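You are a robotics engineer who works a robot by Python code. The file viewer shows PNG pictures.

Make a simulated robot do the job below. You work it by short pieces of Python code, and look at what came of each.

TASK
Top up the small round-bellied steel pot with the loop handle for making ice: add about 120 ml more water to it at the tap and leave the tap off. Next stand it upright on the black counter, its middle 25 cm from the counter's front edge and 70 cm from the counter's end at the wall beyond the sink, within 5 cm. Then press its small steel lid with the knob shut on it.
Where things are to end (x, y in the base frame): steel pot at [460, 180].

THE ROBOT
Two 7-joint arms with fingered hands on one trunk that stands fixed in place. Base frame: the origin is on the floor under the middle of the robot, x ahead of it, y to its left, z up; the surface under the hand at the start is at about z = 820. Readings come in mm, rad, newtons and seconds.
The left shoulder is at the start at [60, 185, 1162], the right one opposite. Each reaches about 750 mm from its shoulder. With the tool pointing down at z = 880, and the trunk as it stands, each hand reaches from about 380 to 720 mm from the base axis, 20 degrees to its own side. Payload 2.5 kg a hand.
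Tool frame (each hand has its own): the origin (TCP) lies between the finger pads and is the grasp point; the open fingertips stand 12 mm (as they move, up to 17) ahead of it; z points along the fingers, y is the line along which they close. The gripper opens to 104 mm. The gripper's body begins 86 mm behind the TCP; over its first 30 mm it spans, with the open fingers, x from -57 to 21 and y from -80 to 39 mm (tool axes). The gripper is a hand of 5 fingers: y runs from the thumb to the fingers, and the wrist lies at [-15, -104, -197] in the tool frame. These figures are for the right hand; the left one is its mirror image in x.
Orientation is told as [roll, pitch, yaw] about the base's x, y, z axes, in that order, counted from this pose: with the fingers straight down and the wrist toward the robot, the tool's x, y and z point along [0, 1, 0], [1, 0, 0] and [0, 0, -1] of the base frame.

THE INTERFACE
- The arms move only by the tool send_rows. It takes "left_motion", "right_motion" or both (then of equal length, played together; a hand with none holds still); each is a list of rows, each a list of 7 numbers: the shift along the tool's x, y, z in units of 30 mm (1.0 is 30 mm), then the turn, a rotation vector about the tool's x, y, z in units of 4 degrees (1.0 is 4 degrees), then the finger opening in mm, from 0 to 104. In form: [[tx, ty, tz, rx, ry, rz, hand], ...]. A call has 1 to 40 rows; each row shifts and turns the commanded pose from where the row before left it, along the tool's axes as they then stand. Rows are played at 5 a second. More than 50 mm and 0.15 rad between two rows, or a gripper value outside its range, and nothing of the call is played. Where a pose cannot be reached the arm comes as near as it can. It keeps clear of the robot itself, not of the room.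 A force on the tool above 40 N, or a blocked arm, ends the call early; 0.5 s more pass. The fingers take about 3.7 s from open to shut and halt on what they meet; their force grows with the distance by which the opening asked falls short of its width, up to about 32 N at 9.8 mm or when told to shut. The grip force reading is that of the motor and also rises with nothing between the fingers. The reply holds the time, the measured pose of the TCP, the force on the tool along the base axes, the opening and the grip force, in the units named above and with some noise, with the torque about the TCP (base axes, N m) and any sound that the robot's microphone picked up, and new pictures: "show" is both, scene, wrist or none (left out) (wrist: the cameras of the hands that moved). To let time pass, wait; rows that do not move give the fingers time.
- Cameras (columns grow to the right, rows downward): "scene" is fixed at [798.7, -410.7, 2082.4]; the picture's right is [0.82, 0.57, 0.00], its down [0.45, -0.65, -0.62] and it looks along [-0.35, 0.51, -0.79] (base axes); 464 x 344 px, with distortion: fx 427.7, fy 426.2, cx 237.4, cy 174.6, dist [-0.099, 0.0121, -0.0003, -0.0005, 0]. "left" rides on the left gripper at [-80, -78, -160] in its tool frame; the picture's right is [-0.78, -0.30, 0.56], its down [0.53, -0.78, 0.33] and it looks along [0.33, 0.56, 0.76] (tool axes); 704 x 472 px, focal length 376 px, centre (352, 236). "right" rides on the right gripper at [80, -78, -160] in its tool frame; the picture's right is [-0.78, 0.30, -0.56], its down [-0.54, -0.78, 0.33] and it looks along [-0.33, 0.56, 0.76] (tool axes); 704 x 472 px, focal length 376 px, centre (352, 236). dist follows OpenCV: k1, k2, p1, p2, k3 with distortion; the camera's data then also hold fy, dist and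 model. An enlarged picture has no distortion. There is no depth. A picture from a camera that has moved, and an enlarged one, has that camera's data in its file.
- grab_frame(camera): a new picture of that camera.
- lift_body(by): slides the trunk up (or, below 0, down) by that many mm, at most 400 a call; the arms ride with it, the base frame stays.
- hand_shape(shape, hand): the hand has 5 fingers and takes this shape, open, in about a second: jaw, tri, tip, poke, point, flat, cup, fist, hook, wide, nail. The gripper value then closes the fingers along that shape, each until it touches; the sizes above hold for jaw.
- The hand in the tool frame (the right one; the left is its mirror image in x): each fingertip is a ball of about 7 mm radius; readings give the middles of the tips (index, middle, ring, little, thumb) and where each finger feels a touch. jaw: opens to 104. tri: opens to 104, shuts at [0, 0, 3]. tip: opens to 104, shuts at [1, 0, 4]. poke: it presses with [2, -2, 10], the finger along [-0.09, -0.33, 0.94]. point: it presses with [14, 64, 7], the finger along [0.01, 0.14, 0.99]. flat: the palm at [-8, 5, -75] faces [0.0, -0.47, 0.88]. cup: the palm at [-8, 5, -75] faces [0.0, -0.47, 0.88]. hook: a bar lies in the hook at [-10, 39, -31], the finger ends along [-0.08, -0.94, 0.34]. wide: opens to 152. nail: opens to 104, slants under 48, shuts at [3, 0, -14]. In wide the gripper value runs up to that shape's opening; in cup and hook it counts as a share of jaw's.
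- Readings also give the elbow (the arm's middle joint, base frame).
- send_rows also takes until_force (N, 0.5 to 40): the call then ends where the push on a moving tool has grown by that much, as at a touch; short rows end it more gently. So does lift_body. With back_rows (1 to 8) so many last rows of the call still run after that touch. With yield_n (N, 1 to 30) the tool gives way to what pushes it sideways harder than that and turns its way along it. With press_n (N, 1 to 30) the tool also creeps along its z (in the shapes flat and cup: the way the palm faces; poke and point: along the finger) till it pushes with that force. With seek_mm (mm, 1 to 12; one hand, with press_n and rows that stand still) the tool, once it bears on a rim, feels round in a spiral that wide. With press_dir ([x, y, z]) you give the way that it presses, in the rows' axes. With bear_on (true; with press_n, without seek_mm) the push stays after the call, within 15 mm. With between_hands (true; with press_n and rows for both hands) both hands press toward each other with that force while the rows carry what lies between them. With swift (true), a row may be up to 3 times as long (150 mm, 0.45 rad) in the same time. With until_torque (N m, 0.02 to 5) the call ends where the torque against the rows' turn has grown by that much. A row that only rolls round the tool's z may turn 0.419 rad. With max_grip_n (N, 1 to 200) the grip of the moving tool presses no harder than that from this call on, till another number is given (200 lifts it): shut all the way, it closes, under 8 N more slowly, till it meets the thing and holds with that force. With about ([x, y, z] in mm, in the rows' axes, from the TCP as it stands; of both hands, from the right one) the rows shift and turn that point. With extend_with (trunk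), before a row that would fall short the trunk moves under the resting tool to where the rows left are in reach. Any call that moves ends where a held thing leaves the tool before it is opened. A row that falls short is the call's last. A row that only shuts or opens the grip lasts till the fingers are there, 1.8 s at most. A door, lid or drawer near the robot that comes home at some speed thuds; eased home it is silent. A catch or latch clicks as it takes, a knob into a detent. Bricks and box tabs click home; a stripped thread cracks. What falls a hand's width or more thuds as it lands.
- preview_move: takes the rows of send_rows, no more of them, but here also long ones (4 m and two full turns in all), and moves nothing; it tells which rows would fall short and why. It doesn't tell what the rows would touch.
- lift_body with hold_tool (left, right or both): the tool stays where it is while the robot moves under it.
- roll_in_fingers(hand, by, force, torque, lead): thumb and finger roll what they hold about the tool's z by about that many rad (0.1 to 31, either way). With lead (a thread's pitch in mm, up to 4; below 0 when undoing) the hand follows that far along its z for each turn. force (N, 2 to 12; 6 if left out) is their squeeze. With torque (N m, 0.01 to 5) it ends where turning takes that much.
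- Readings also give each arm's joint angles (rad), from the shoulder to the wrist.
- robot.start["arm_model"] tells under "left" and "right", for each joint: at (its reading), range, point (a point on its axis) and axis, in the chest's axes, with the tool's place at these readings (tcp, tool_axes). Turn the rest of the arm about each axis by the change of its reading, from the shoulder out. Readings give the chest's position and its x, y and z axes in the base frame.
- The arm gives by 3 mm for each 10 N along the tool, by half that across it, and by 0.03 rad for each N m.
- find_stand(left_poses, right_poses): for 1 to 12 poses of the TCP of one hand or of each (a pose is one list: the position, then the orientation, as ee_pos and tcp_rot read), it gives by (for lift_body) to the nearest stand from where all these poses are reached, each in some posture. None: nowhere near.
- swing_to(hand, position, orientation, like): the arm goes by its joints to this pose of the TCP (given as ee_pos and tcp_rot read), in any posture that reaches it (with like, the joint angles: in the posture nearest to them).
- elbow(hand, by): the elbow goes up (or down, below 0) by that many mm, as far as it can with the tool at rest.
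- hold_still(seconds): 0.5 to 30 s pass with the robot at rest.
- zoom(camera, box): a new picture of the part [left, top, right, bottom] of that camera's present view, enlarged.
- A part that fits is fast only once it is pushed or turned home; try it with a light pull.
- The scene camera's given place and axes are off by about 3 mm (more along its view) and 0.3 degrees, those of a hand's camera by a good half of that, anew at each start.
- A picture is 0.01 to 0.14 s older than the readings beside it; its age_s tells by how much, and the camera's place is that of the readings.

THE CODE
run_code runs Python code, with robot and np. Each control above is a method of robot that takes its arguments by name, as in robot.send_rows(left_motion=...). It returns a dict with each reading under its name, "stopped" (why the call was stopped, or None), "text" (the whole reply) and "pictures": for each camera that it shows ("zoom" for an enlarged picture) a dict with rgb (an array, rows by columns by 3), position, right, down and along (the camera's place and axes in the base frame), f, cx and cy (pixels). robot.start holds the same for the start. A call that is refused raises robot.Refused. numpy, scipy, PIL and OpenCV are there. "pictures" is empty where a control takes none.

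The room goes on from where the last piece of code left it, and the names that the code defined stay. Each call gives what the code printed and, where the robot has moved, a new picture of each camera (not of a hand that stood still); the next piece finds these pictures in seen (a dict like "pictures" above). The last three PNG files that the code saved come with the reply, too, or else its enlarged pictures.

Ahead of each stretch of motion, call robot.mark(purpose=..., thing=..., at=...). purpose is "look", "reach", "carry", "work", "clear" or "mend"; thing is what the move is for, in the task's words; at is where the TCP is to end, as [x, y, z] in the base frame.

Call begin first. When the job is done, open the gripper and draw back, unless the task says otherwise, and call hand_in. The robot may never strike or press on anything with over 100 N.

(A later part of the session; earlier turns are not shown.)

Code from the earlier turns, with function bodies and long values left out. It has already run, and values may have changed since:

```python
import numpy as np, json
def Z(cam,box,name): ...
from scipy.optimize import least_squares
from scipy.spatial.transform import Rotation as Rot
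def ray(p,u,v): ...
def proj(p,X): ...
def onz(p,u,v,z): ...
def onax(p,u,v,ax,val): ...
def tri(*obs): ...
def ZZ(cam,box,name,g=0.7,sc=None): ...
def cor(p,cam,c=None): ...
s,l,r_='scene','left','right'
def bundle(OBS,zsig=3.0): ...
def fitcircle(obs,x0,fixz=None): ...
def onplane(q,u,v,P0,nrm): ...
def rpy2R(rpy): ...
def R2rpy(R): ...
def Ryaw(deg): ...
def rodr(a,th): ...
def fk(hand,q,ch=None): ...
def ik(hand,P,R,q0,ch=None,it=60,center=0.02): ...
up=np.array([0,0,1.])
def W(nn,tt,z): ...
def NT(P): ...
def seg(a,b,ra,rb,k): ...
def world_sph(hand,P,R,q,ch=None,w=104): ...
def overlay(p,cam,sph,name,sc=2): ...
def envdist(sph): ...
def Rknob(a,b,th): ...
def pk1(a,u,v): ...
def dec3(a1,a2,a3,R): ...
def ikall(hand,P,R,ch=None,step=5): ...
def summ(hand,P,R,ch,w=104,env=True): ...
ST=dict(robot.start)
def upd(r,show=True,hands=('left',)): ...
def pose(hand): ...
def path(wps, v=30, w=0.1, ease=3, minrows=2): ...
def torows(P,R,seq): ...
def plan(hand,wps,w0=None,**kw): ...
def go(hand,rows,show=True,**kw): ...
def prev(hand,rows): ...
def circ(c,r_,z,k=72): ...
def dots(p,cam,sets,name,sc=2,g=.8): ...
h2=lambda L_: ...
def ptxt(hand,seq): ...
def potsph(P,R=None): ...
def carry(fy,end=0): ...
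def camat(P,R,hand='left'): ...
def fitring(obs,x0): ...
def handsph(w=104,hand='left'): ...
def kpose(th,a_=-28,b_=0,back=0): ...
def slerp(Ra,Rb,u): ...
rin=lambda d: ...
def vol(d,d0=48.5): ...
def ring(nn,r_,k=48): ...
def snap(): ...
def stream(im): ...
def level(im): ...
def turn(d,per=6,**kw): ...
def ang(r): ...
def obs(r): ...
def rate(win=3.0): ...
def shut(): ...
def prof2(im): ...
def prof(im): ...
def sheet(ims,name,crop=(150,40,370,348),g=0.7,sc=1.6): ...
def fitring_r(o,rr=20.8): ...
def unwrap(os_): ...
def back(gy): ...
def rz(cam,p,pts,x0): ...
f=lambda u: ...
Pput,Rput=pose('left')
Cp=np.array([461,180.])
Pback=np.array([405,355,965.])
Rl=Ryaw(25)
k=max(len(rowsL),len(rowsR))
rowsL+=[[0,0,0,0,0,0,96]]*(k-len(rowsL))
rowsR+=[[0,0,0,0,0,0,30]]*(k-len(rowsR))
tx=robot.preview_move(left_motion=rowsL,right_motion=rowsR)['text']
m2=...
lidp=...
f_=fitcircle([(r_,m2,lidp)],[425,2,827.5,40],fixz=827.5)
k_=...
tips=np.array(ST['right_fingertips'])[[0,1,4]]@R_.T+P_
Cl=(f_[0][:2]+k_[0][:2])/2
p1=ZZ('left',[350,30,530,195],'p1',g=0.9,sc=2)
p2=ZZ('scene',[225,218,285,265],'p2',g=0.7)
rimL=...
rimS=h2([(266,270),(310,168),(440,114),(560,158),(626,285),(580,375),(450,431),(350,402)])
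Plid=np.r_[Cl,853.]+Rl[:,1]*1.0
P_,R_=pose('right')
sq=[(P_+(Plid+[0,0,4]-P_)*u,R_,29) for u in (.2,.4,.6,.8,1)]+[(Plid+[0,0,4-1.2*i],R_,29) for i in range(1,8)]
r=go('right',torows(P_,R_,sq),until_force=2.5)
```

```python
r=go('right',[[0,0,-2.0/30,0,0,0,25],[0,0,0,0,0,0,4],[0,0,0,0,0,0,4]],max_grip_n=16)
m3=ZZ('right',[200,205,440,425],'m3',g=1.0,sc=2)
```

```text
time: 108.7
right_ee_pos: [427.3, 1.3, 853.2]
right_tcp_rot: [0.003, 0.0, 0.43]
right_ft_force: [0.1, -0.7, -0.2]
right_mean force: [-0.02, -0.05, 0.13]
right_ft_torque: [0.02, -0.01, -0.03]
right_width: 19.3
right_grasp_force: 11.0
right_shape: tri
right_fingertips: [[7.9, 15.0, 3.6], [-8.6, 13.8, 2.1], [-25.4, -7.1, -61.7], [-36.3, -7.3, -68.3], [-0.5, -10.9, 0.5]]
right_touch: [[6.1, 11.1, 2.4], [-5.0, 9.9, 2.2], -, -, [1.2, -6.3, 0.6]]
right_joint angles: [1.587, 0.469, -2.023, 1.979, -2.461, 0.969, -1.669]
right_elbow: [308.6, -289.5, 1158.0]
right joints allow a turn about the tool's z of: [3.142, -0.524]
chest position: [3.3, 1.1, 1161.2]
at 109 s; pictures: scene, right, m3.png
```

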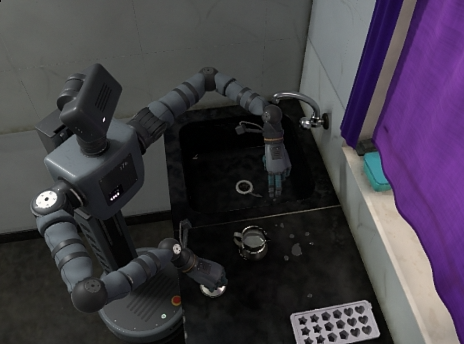

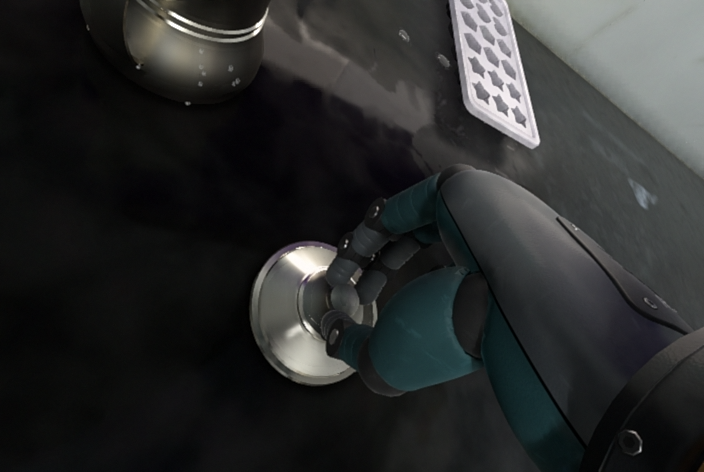

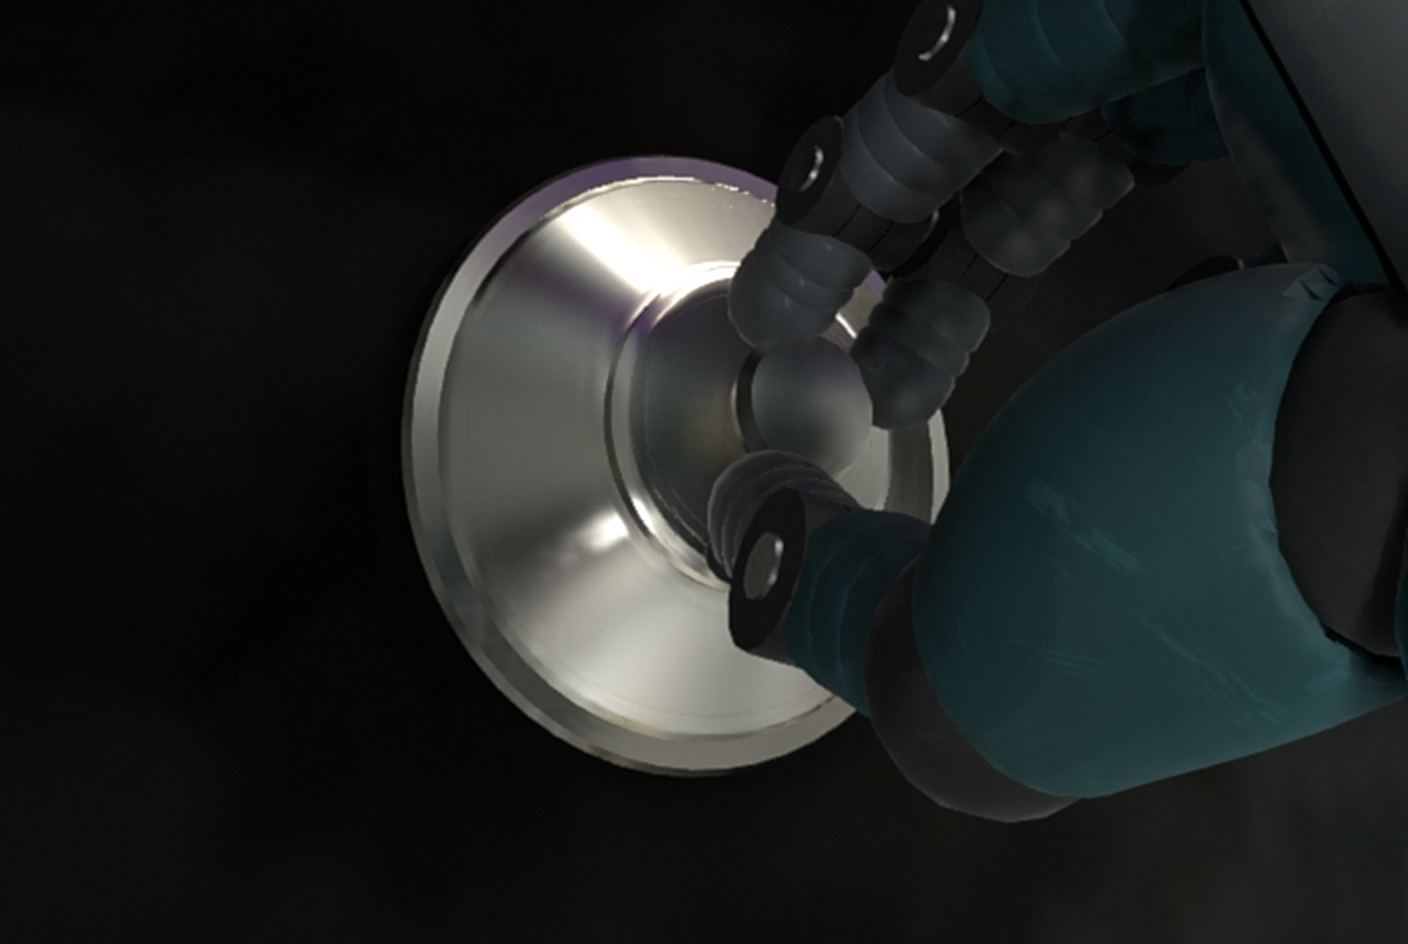

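```python
def fitlid(obs,x0):
    # obs: (cam, picture, points, radius, height over the rim's top)
    def res(x):
        ax=np.array([x[3],x[4],1.]);ax/=np.linalg.norm(ax);out=[]
        for cam,p,pts,rr,hh in obs:
            c=x[:3]+ax*hh;q=cor(p,cam)
            for u,v in pts: out.append(np.linalg.norm(onplane(q,u,v,c,ax)-c)-rr)
        return out
    so=least_squares(res,np.r_[x0,0,0],x_scale=[1,1,1,.02,.02]);return so.x[:3].round(1),np.degrees(so.x[3:]).round(1),np.std(so.fun).round(2)
print('lying',fitlid([(r_,m2,lidp,40.4,0),(r_,m2,h2([(641,480),(660,432),(695,418),(735,435),(755,485),(738,532),(695,549),(655,525)]),8.7,26.1)],[425,0,827]))
print('held',fitlid([(r_,m3,h2([(411,440),(440,310),(520,203),(660,154),(770,180),(940,415),(948,480),(850,716),(770,760),(700,770),(580,738),(480,645),(425,535)]),40.4,0),(r_,m3,h2([(751,400),(757,370),(790,342),(830,343),(865,385),(870,430),(845,470),(760,440)]),8.7,26.1)],[425,0,827]))
P_,R_=pose('right');Rp=Ryaw(35)
Phov=np.array([462,180,957.])-Rp[:,1]*2
rows,sF=plan('right',[(P_+[0,1,25],R_,4),(P_+[10,55,92],Ryaw(29),4),(Phov+[-8,-40,5],Ryaw(34),4),(Phov,Rp,4)],v=22,ease=4)
print(len(rows),ptxt('right',sF+[(Phov-[0,0,35],Rp,4)]));print([(int(np.linalg.norm(p[:2]-[462,180])),int(p[2]-33.7)) for p,_,_ in sF])
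```

```text
lying (array([423.7,   0.8, 828.5]), array([0.1, 0.1]), np.float64(0.24))
held (array([430.1,   2.7, 826.1]), array([-0.6, -0.9]), np.float64(0.18))
15 every row is in reach
[(182, 822), (181, 831), (180, 845), (175, 863), (163, 881), (148, 897), (130, 909), (110, 917), (89, 922), (68, 926), (46, 928), (27, 927), (13, 925), (4, 923), (1, 923)]
at 109 s; pictures: scene
```

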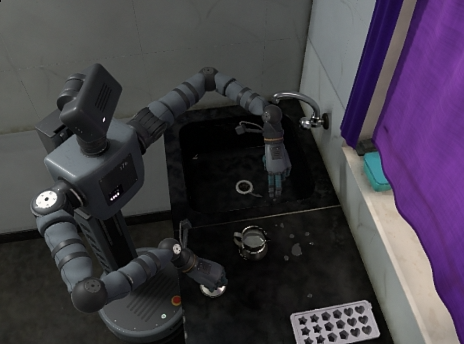

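```python
Phov=np.array([461.5,180,960.])-Rp[:,1]*2.5
rows,sF=plan('right',[(P_+[0,1,25],R_,4),(P_+[10,55,96],Ryaw(29),4),(Phov+[-8,-40,6],Ryaw(34),4),(Phov,Rp,4)],v=22,ease=4)
robot.mark(purpose='carry',thing='steel lid',at=[float(Phov[0]),float(Phov[1]),936.])
r=go('right',rows)
m4=ZZ('right',[180,200,430,435],'m4',g=0.9,sc=2)
p3=ZZ('left',[330,0,530,180],'p3',g=0.9,sc=2)
p4=ZZ('scene',[220,208,290,265],'p4',g=0.7)
```

```text
time: 112.1
right_ee_pos: [457.8, 177.5, 958.3]
right_tcp_rot: [-0.005, 0.0, 0.616]
right_ft_force: [-1.6, -0.3, -0.1]
right_ft_torque: [0.03, -0.02, -0.01]
right_width: 14.6
right_grasp_force: 11.1
right_shape: tri
right_fingertips: [[8.0, 14.0, 3.8], [-9.7, 11.7, 4.1], [-25.2, -5.5, -64.8], [-37.3, -5.3, -70.7], [0.9, -12.9, 1.3]]
right_touch: [[6.3, 11.5, 4.4], [-4.8, 9.0, 2.6], -, -, [0.6, -5.6, 1.5]]
right_joint angles: [1.682, -0.07, -1.723, 1.4, -1.988, 1.038, -2.115]
right_elbow: [326.0, -145.2, 1192.5]
right joints allow a turn about the tool's z of: [0.698, -0.524]
chest position: [3.4, 3.8, 1162.2]
at 112 s; pictures: scene, right, m4.png, p3.png, p4.png
```

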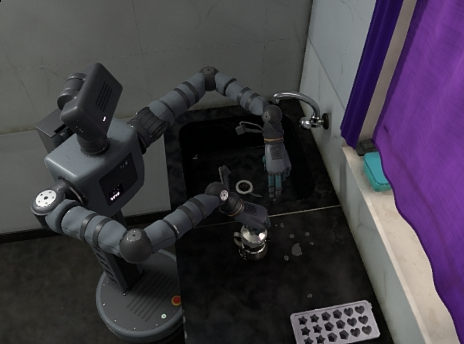

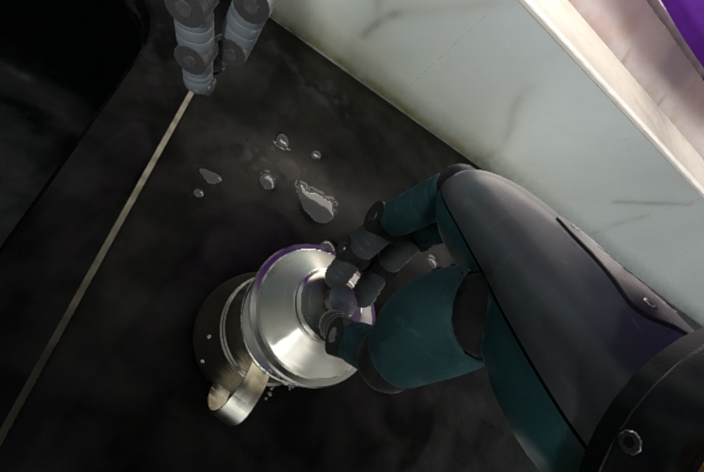

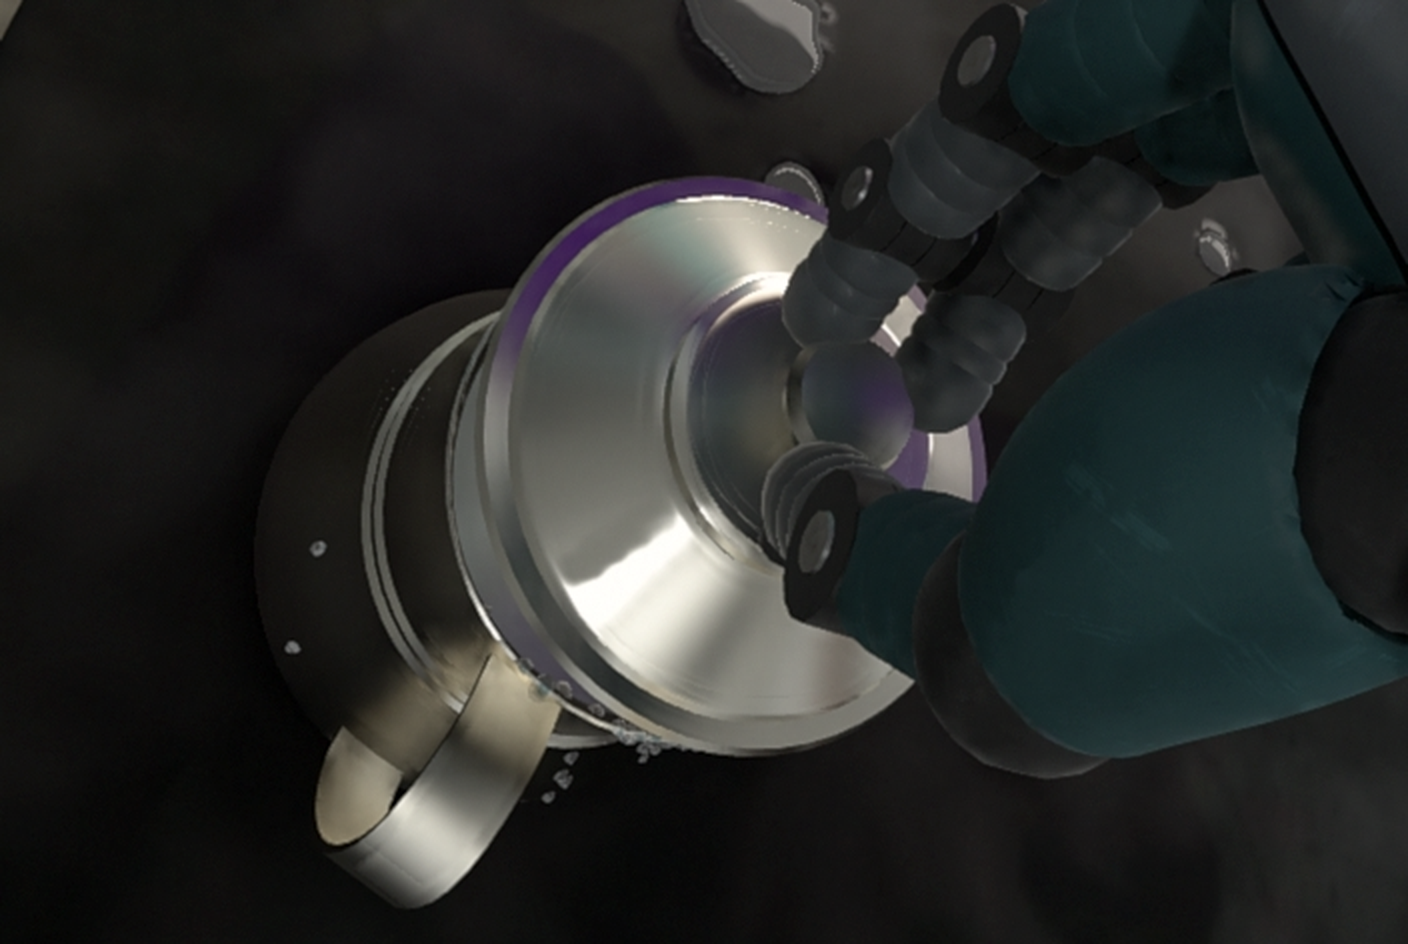

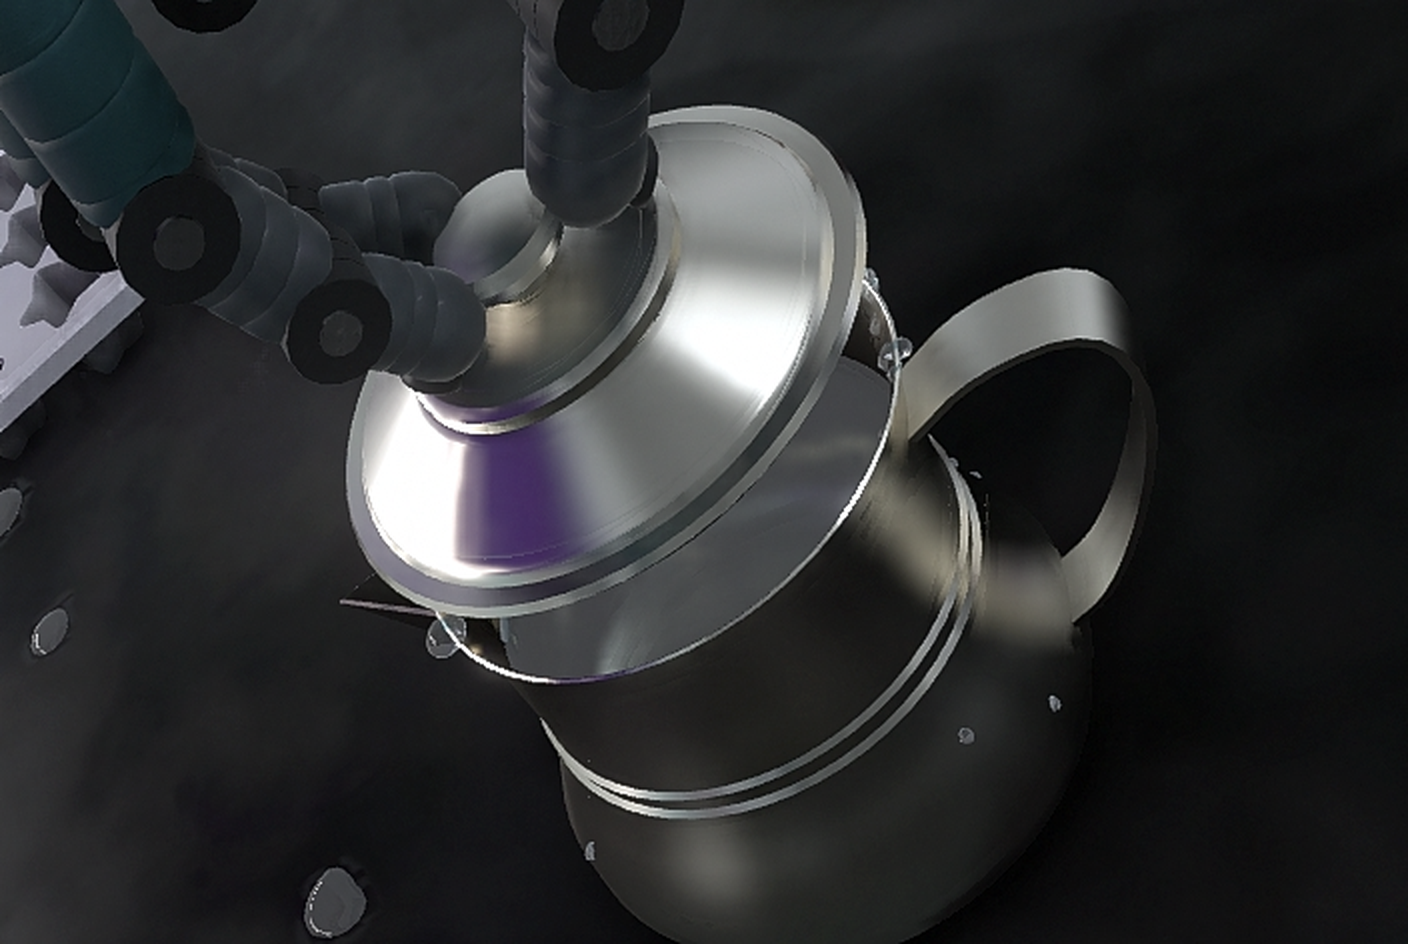

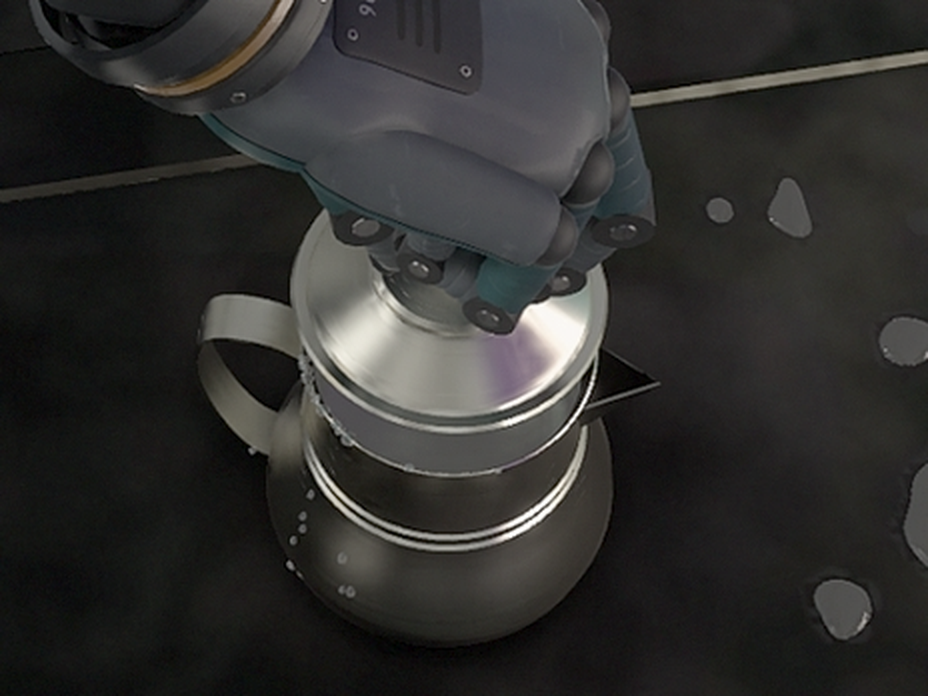

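```python
Cp=np.array([462.,180.])
def align(cam,p,rings):
    q=cor(p,cam)
    def res(x): return [np.linalg.norm(onz(q,u,v,z)[:2]-x)-rr for pts,rr,z in rings for u,v in pts]
    so=least_squares(res,Cp);print(cam,'pot',so.x.round(1),np.std(so.fun).round(2))
    return dict(p,position=p['position']+np.r_[Cp-so.x,0])
m4a=align(r_,m4,[(h2([(478,350),(456,410),(448,480),(456,550),(480,615),(505,650),(580,715)]),38.8,908.4),(h2([(490,316),(430,355),(390,410),(366,490),(370,570),(400,645),(450,708),(580,744)]),38.1,867.2)])
p3a=align(l,p3,[(h2([(440,620),(490,667),(560,682),(640,671),(720,633),(800,565),(860,490),(897,400),(885,308)]),38.8,908.4)])
p4a=align(s,p4,[(h2([(596,365),(585,400),(560,438),(520,463),(460,475),(390,463),(365,452)]),38.6,908.4),(h2([(312,468),(345,512),(400,540),(450,547),(510,537),(560,503),(583,455)]),38.1,867.2)])
oR=[(r_,m4a,h2([(483,430),(505,320),(580,220),(715,177),(820,203),(978,420),(986,480),(905,690),(830,738),(750,750),(650,722),(560,645),(502,540)]),40.4,0),(r_,m4a,h2([(802,395),(808,365),(840,345),(875,347),(905,382),(913,425),(890,465),(815,438)]),8.7,26.1)]
oL=[(l,p3a,h2([(368,375),(347,460),(365,545),(420,595),(480,608),(570,590),(680,530),(780,430),(838,330),(857,235),(830,155),(780,116),(720,105),(655,116)]),40.4,0),(l,p3a,h2([(435,245),(460,200),(515,169),(545,215),(520,255),(480,282)]),8.7,26.1)]
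oS=[(s,p4a,h2([(320,213),(296,255),(291,300),(310,360),(370,412),(450,428),(530,410),(590,355),(607,290)]),40.4,0)]
for nm,o in (('R',oR),('L',oL),('all',oR+oL+oS)): print(nm,fitlid(o,[462,180,932]))
```

```text
right pot [460.9 179.9] 0.27
left pot [464.2 177.9] 0.24
scene pot [462.2 181.7] 0.41
R (array([461.3, 180.7, 930.3]), array([0.6, 0.7]), np.float64(0.25))
L (array([460.9, 180.3, 932. ]), array([1. , 1.8]), np.float64(0.15))
all (array([460.2, 180.7, 932.3]), array([1. , 1.1]), np.float64(0.46))
at 112 s; pictures: none, as the robot has not moved
```

```python
P_,R_=pose('right')
Lc=np.array([460.5,180.6,932.])-np.r_[Cp-[460.9,179.9],0]
ax=np.array([np.radians(0.9),np.radians(1.1),1]);ax/=np.linalg.norm(ax)
dR=Rot.from_rotvec(np.cross(ax,up)).as_matrix()
P1=Lc+dR@(P_-Lc)+[1.5,-0.6,-11];R1=dR@R_
sq=[(P_+(P1-P_)*u,slerp(R_,R1,u),4) for u in (.3,.65,1)]+[(P1-[0,0,2*i],R1,4) for i in range(1,9)]
robot.mark(purpose='carry',thing='steel lid',at=[float(x) for x in P1-[0,0,11]])
r=go('right',torows(P_,R_,sq),until_force=4)
p3=ZZ('left',[330,0,530,180],'p3',g=0.9,sc=2)
p4=ZZ('scene',[220,208,290,265],'p4',g=0.7)
m4=ZZ('right',[180,200,430,435],'m4',g=0.9,sc=2)
```

```text
time: 114.9
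right_ee_pos: [459.9, 177.3, 938.6]
right_tcp_rot: [0.003, -0.025, 0.614]
right_ft_force: [-0.7, -2.1, 0.0]
right_ft_torque: [0.0, 0.02, -0.01]
right_width: 14.5
right_grasp_force: 14.8
right_shape: tri
right_fingertips: [[8.3, 12.8, 3.6], [-9.2, 11.2, 2.0], [-25.2, -5.5, -64.8], [-37.3, -5.3, -70.7], [0.2, -11.8, 1.6]]
right_touch: [[6.0, 9.7, 3.6], [-4.6, 8.7, 1.8], -, -, [0.5, -7.0, 1.9]]
right_joint angles: [1.531, -0.047, -1.621, 1.415, -2.157, 1.098, -2.138]
right_elbow: [326.7, -149.5, 1148.1]
right joints allow a turn about the tool's z of: [0.873, -0.524]
chest position: [2.1, 2.2, 1161.0]
stopped in row 11 (right hand): the force on the tool changed by as much as was asked; the commanded pose now lies on the row's line, as far along as the tool got
at 115 s; pictures: scene, right, p3.png, p4.png, m4.png
```

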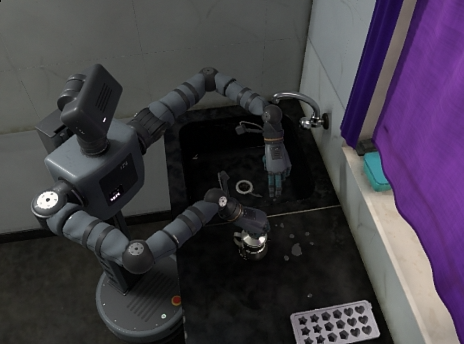

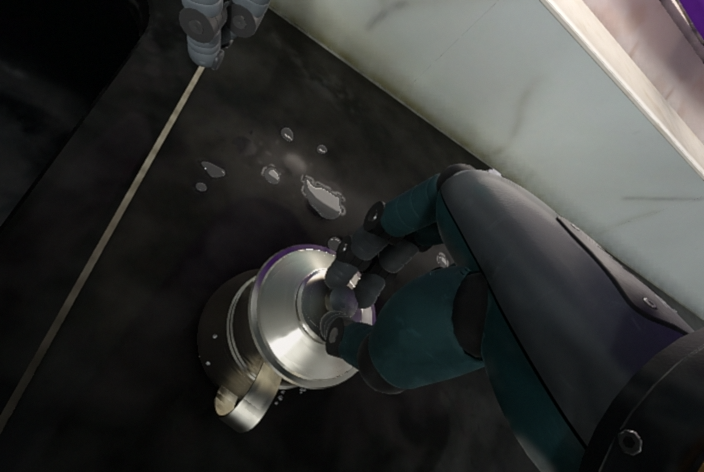

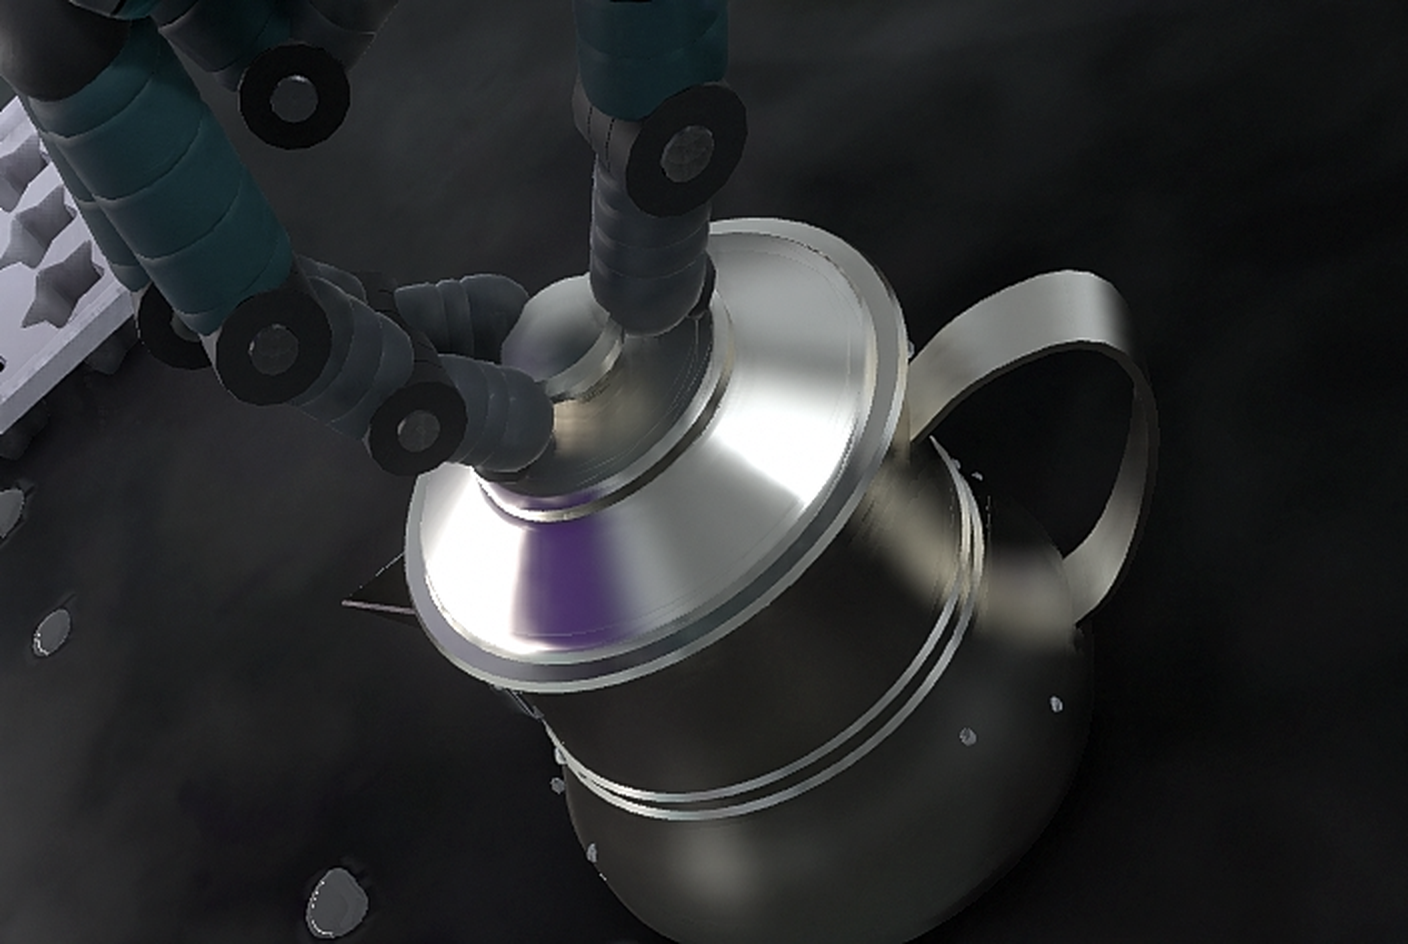

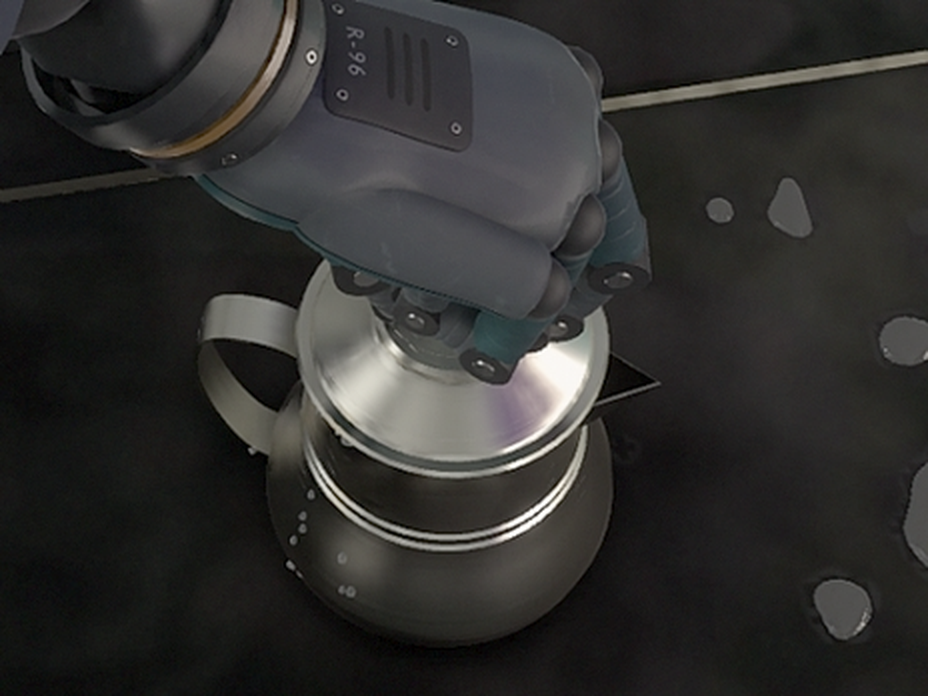

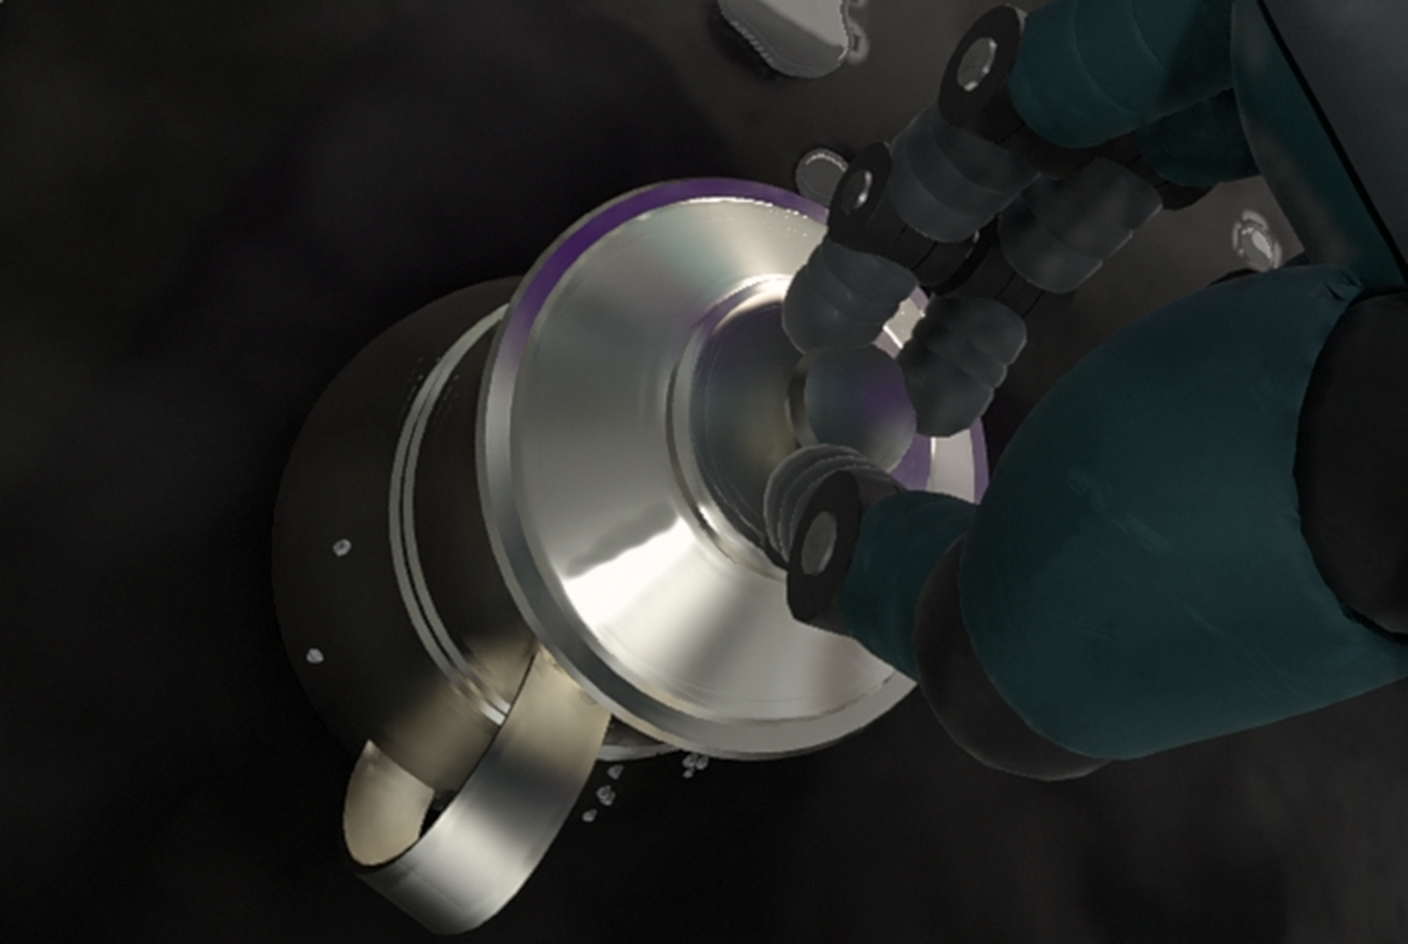

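```python
def al(p,pa,p0): return dict(p,position=pa['position'],right=pa['right'],down=pa['down'],along=pa['along'])
oL=[(l,al(p3,p3a,0),h2([(420,477),(405,550),(425,622),(480,671),(540,683),(630,665),(735,607),(830,515),(882,425),(898,335),(872,262),(825,227),(770,217),(712,225)]),40.4,0)]
oS=[(s,al(p4,p4a,0),h2([(326,263),(303,302),(297,345),(317,405),(375,455),(452,471),(530,454),(590,400),(608,338)]),40.4,0)]
print(fitlid(oL+oS,[462,180,912]))
p3_0,p4_0=p3,p4
P_,R_=pose('right');dn=[float(x) for x in R_.T@-up]
robot.mark(purpose='work',thing='steel lid',at=[float(x) for x in P_-[0,0,3]])
r=go('right',[[0,0,0,0,0,0,4]]*10,press_n=22,press_dir=dn)
p3=ZZ('left',[330,0,530,180],'p3',g=0.9,sc=2)
p4=ZZ('scene',[220,208,290,265],'p4',g=0.7)
```

```text
(array([462.1, 180.6, 912.1]), array([ 0.8, -0.3]), np.float64(0.51))
time: 117.0
right_ee_pos: [459.3, 176.9, 936.3]
right_tcp_rot: [0.007, -0.033, 0.613]
right_ft_force: [-1.4, -5.2, 21.9]
right_mean force: [-2.14, -4.72, 18.57]
right_ft_torque: [-0.08, 0.19, -0.04]
right_width: 14.4
right_grasp_force: 16.3
right_shape: tri
right_fingertips: [[9.1, 12.8, 4.4], [-9.2, 11.2, 2.0], [-25.2, -5.5, -64.8], [-37.3, -5.3, -70.7], [0.2, -11.8, 1.6]]
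right_touch: [[6.1, 11.0, 6.2], [-5.9, 8.2, 2.3], -, -, [2.6, -10.0, 5.9]]
right_joint angles: [1.522, -0.052, -1.627, 1.401, -2.166, 1.084, -2.14]
right_elbow: [329.7, -152.1, 1146.3]
right joints allow a turn about the tool's z of: [0.698, -0.524]
chest position: [-0.3, 1.5, 1160.3]
heard: snap
at 117 s; pictures: scene, p3.png, p4.png
```

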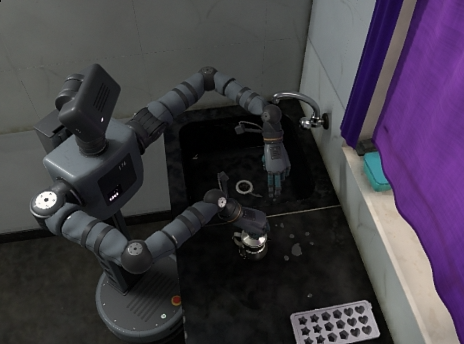

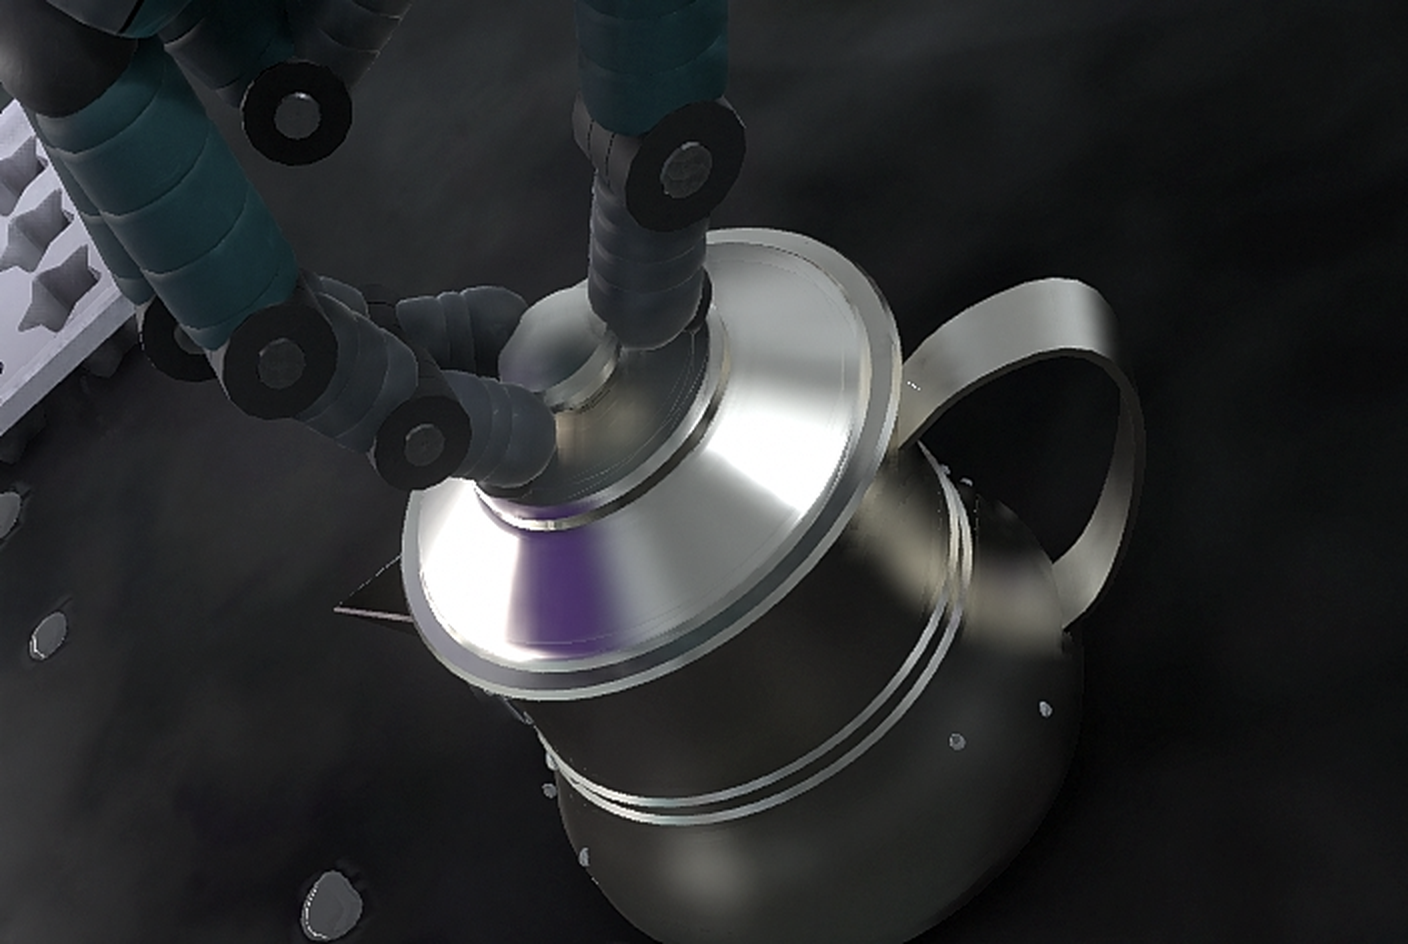

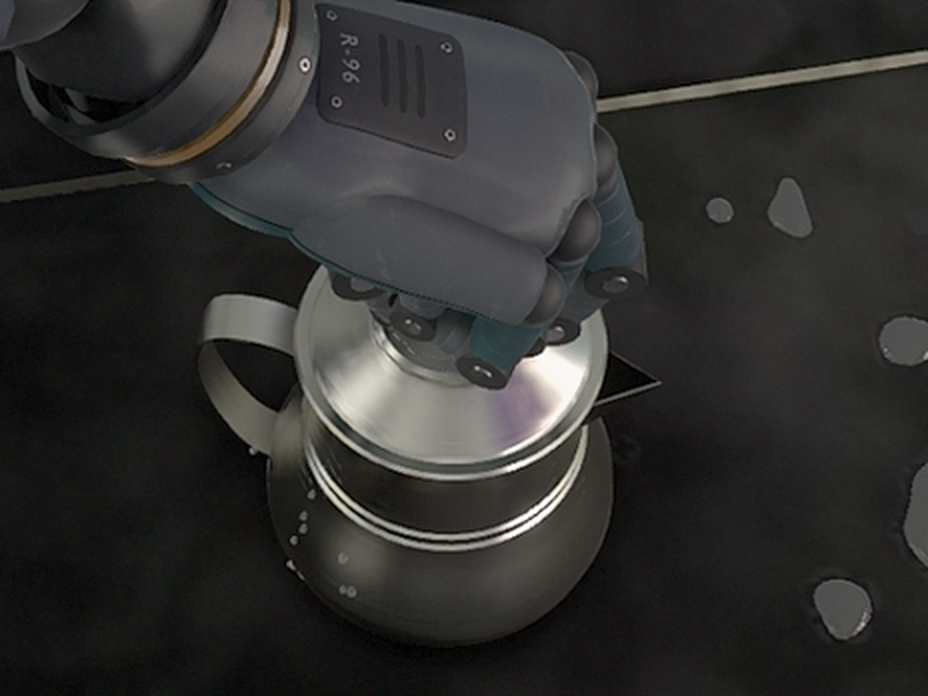

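```python
r=upd(robot.hold_still(seconds=0.5),False);print(r['right_ee_pos'],r['right_ft_force'])
P_,R_=pose('right');upd_=[float(x) for x in R_.T@up]
robot.mark(purpose='work',thing='steel lid',at=[float(x) for x in P_])
r=go('right',[[0,0,0,0,0,0,4]]*8,press_n=3,press_dir=upd_)
p3=ZZ('left',[330,0,530,180],'p3',g=0.9,sc=2)
p4=ZZ('scene',[220,208,290,265],'p4',g=0.7)
```

```text
[459.3, 176.9, 936.3] [-2.5, -5.9, 22.7]
time: 119.4
right_ee_pos: [460.6, 177.7, 949.7]
right_tcp_rot: [0.004, -0.027, 0.614]
right_ft_force: [-0.6, 0.0, -0.3]
right_mean force: [-0.22, -1.07, 2.76]
right_ft_torque: [-0.01, -0.02, 0.01]
right_width: 13.6
right_grasp_force: 15.8
right_shape: tri
right_fingertips: [[9.0, 13.2, 3.9], [-9.2, 11.2, 2.0], [-25.2, -5.5, -64.8], [-37.3, -5.3, -70.7], [0.1, -10.9, 2.5]]
right_touch: [[6.5, 10.5, 3.8], [-6.3, 8.5, 1.8], -, -, [1.2, -5.9, 2.0]]
right_joint angles: [1.555, -0.045, -1.607, 1.421, -2.133, 1.114, -2.145]
right_elbow: [330.6, -151.0, 1155.9]
right joints allow a turn about the tool's z of: [0.873, -0.524]
chest position: [4.3, 3.6, 1159.1]
heard: pop
at 119 s; pictures: scene, right, p3.png, p4.png
```

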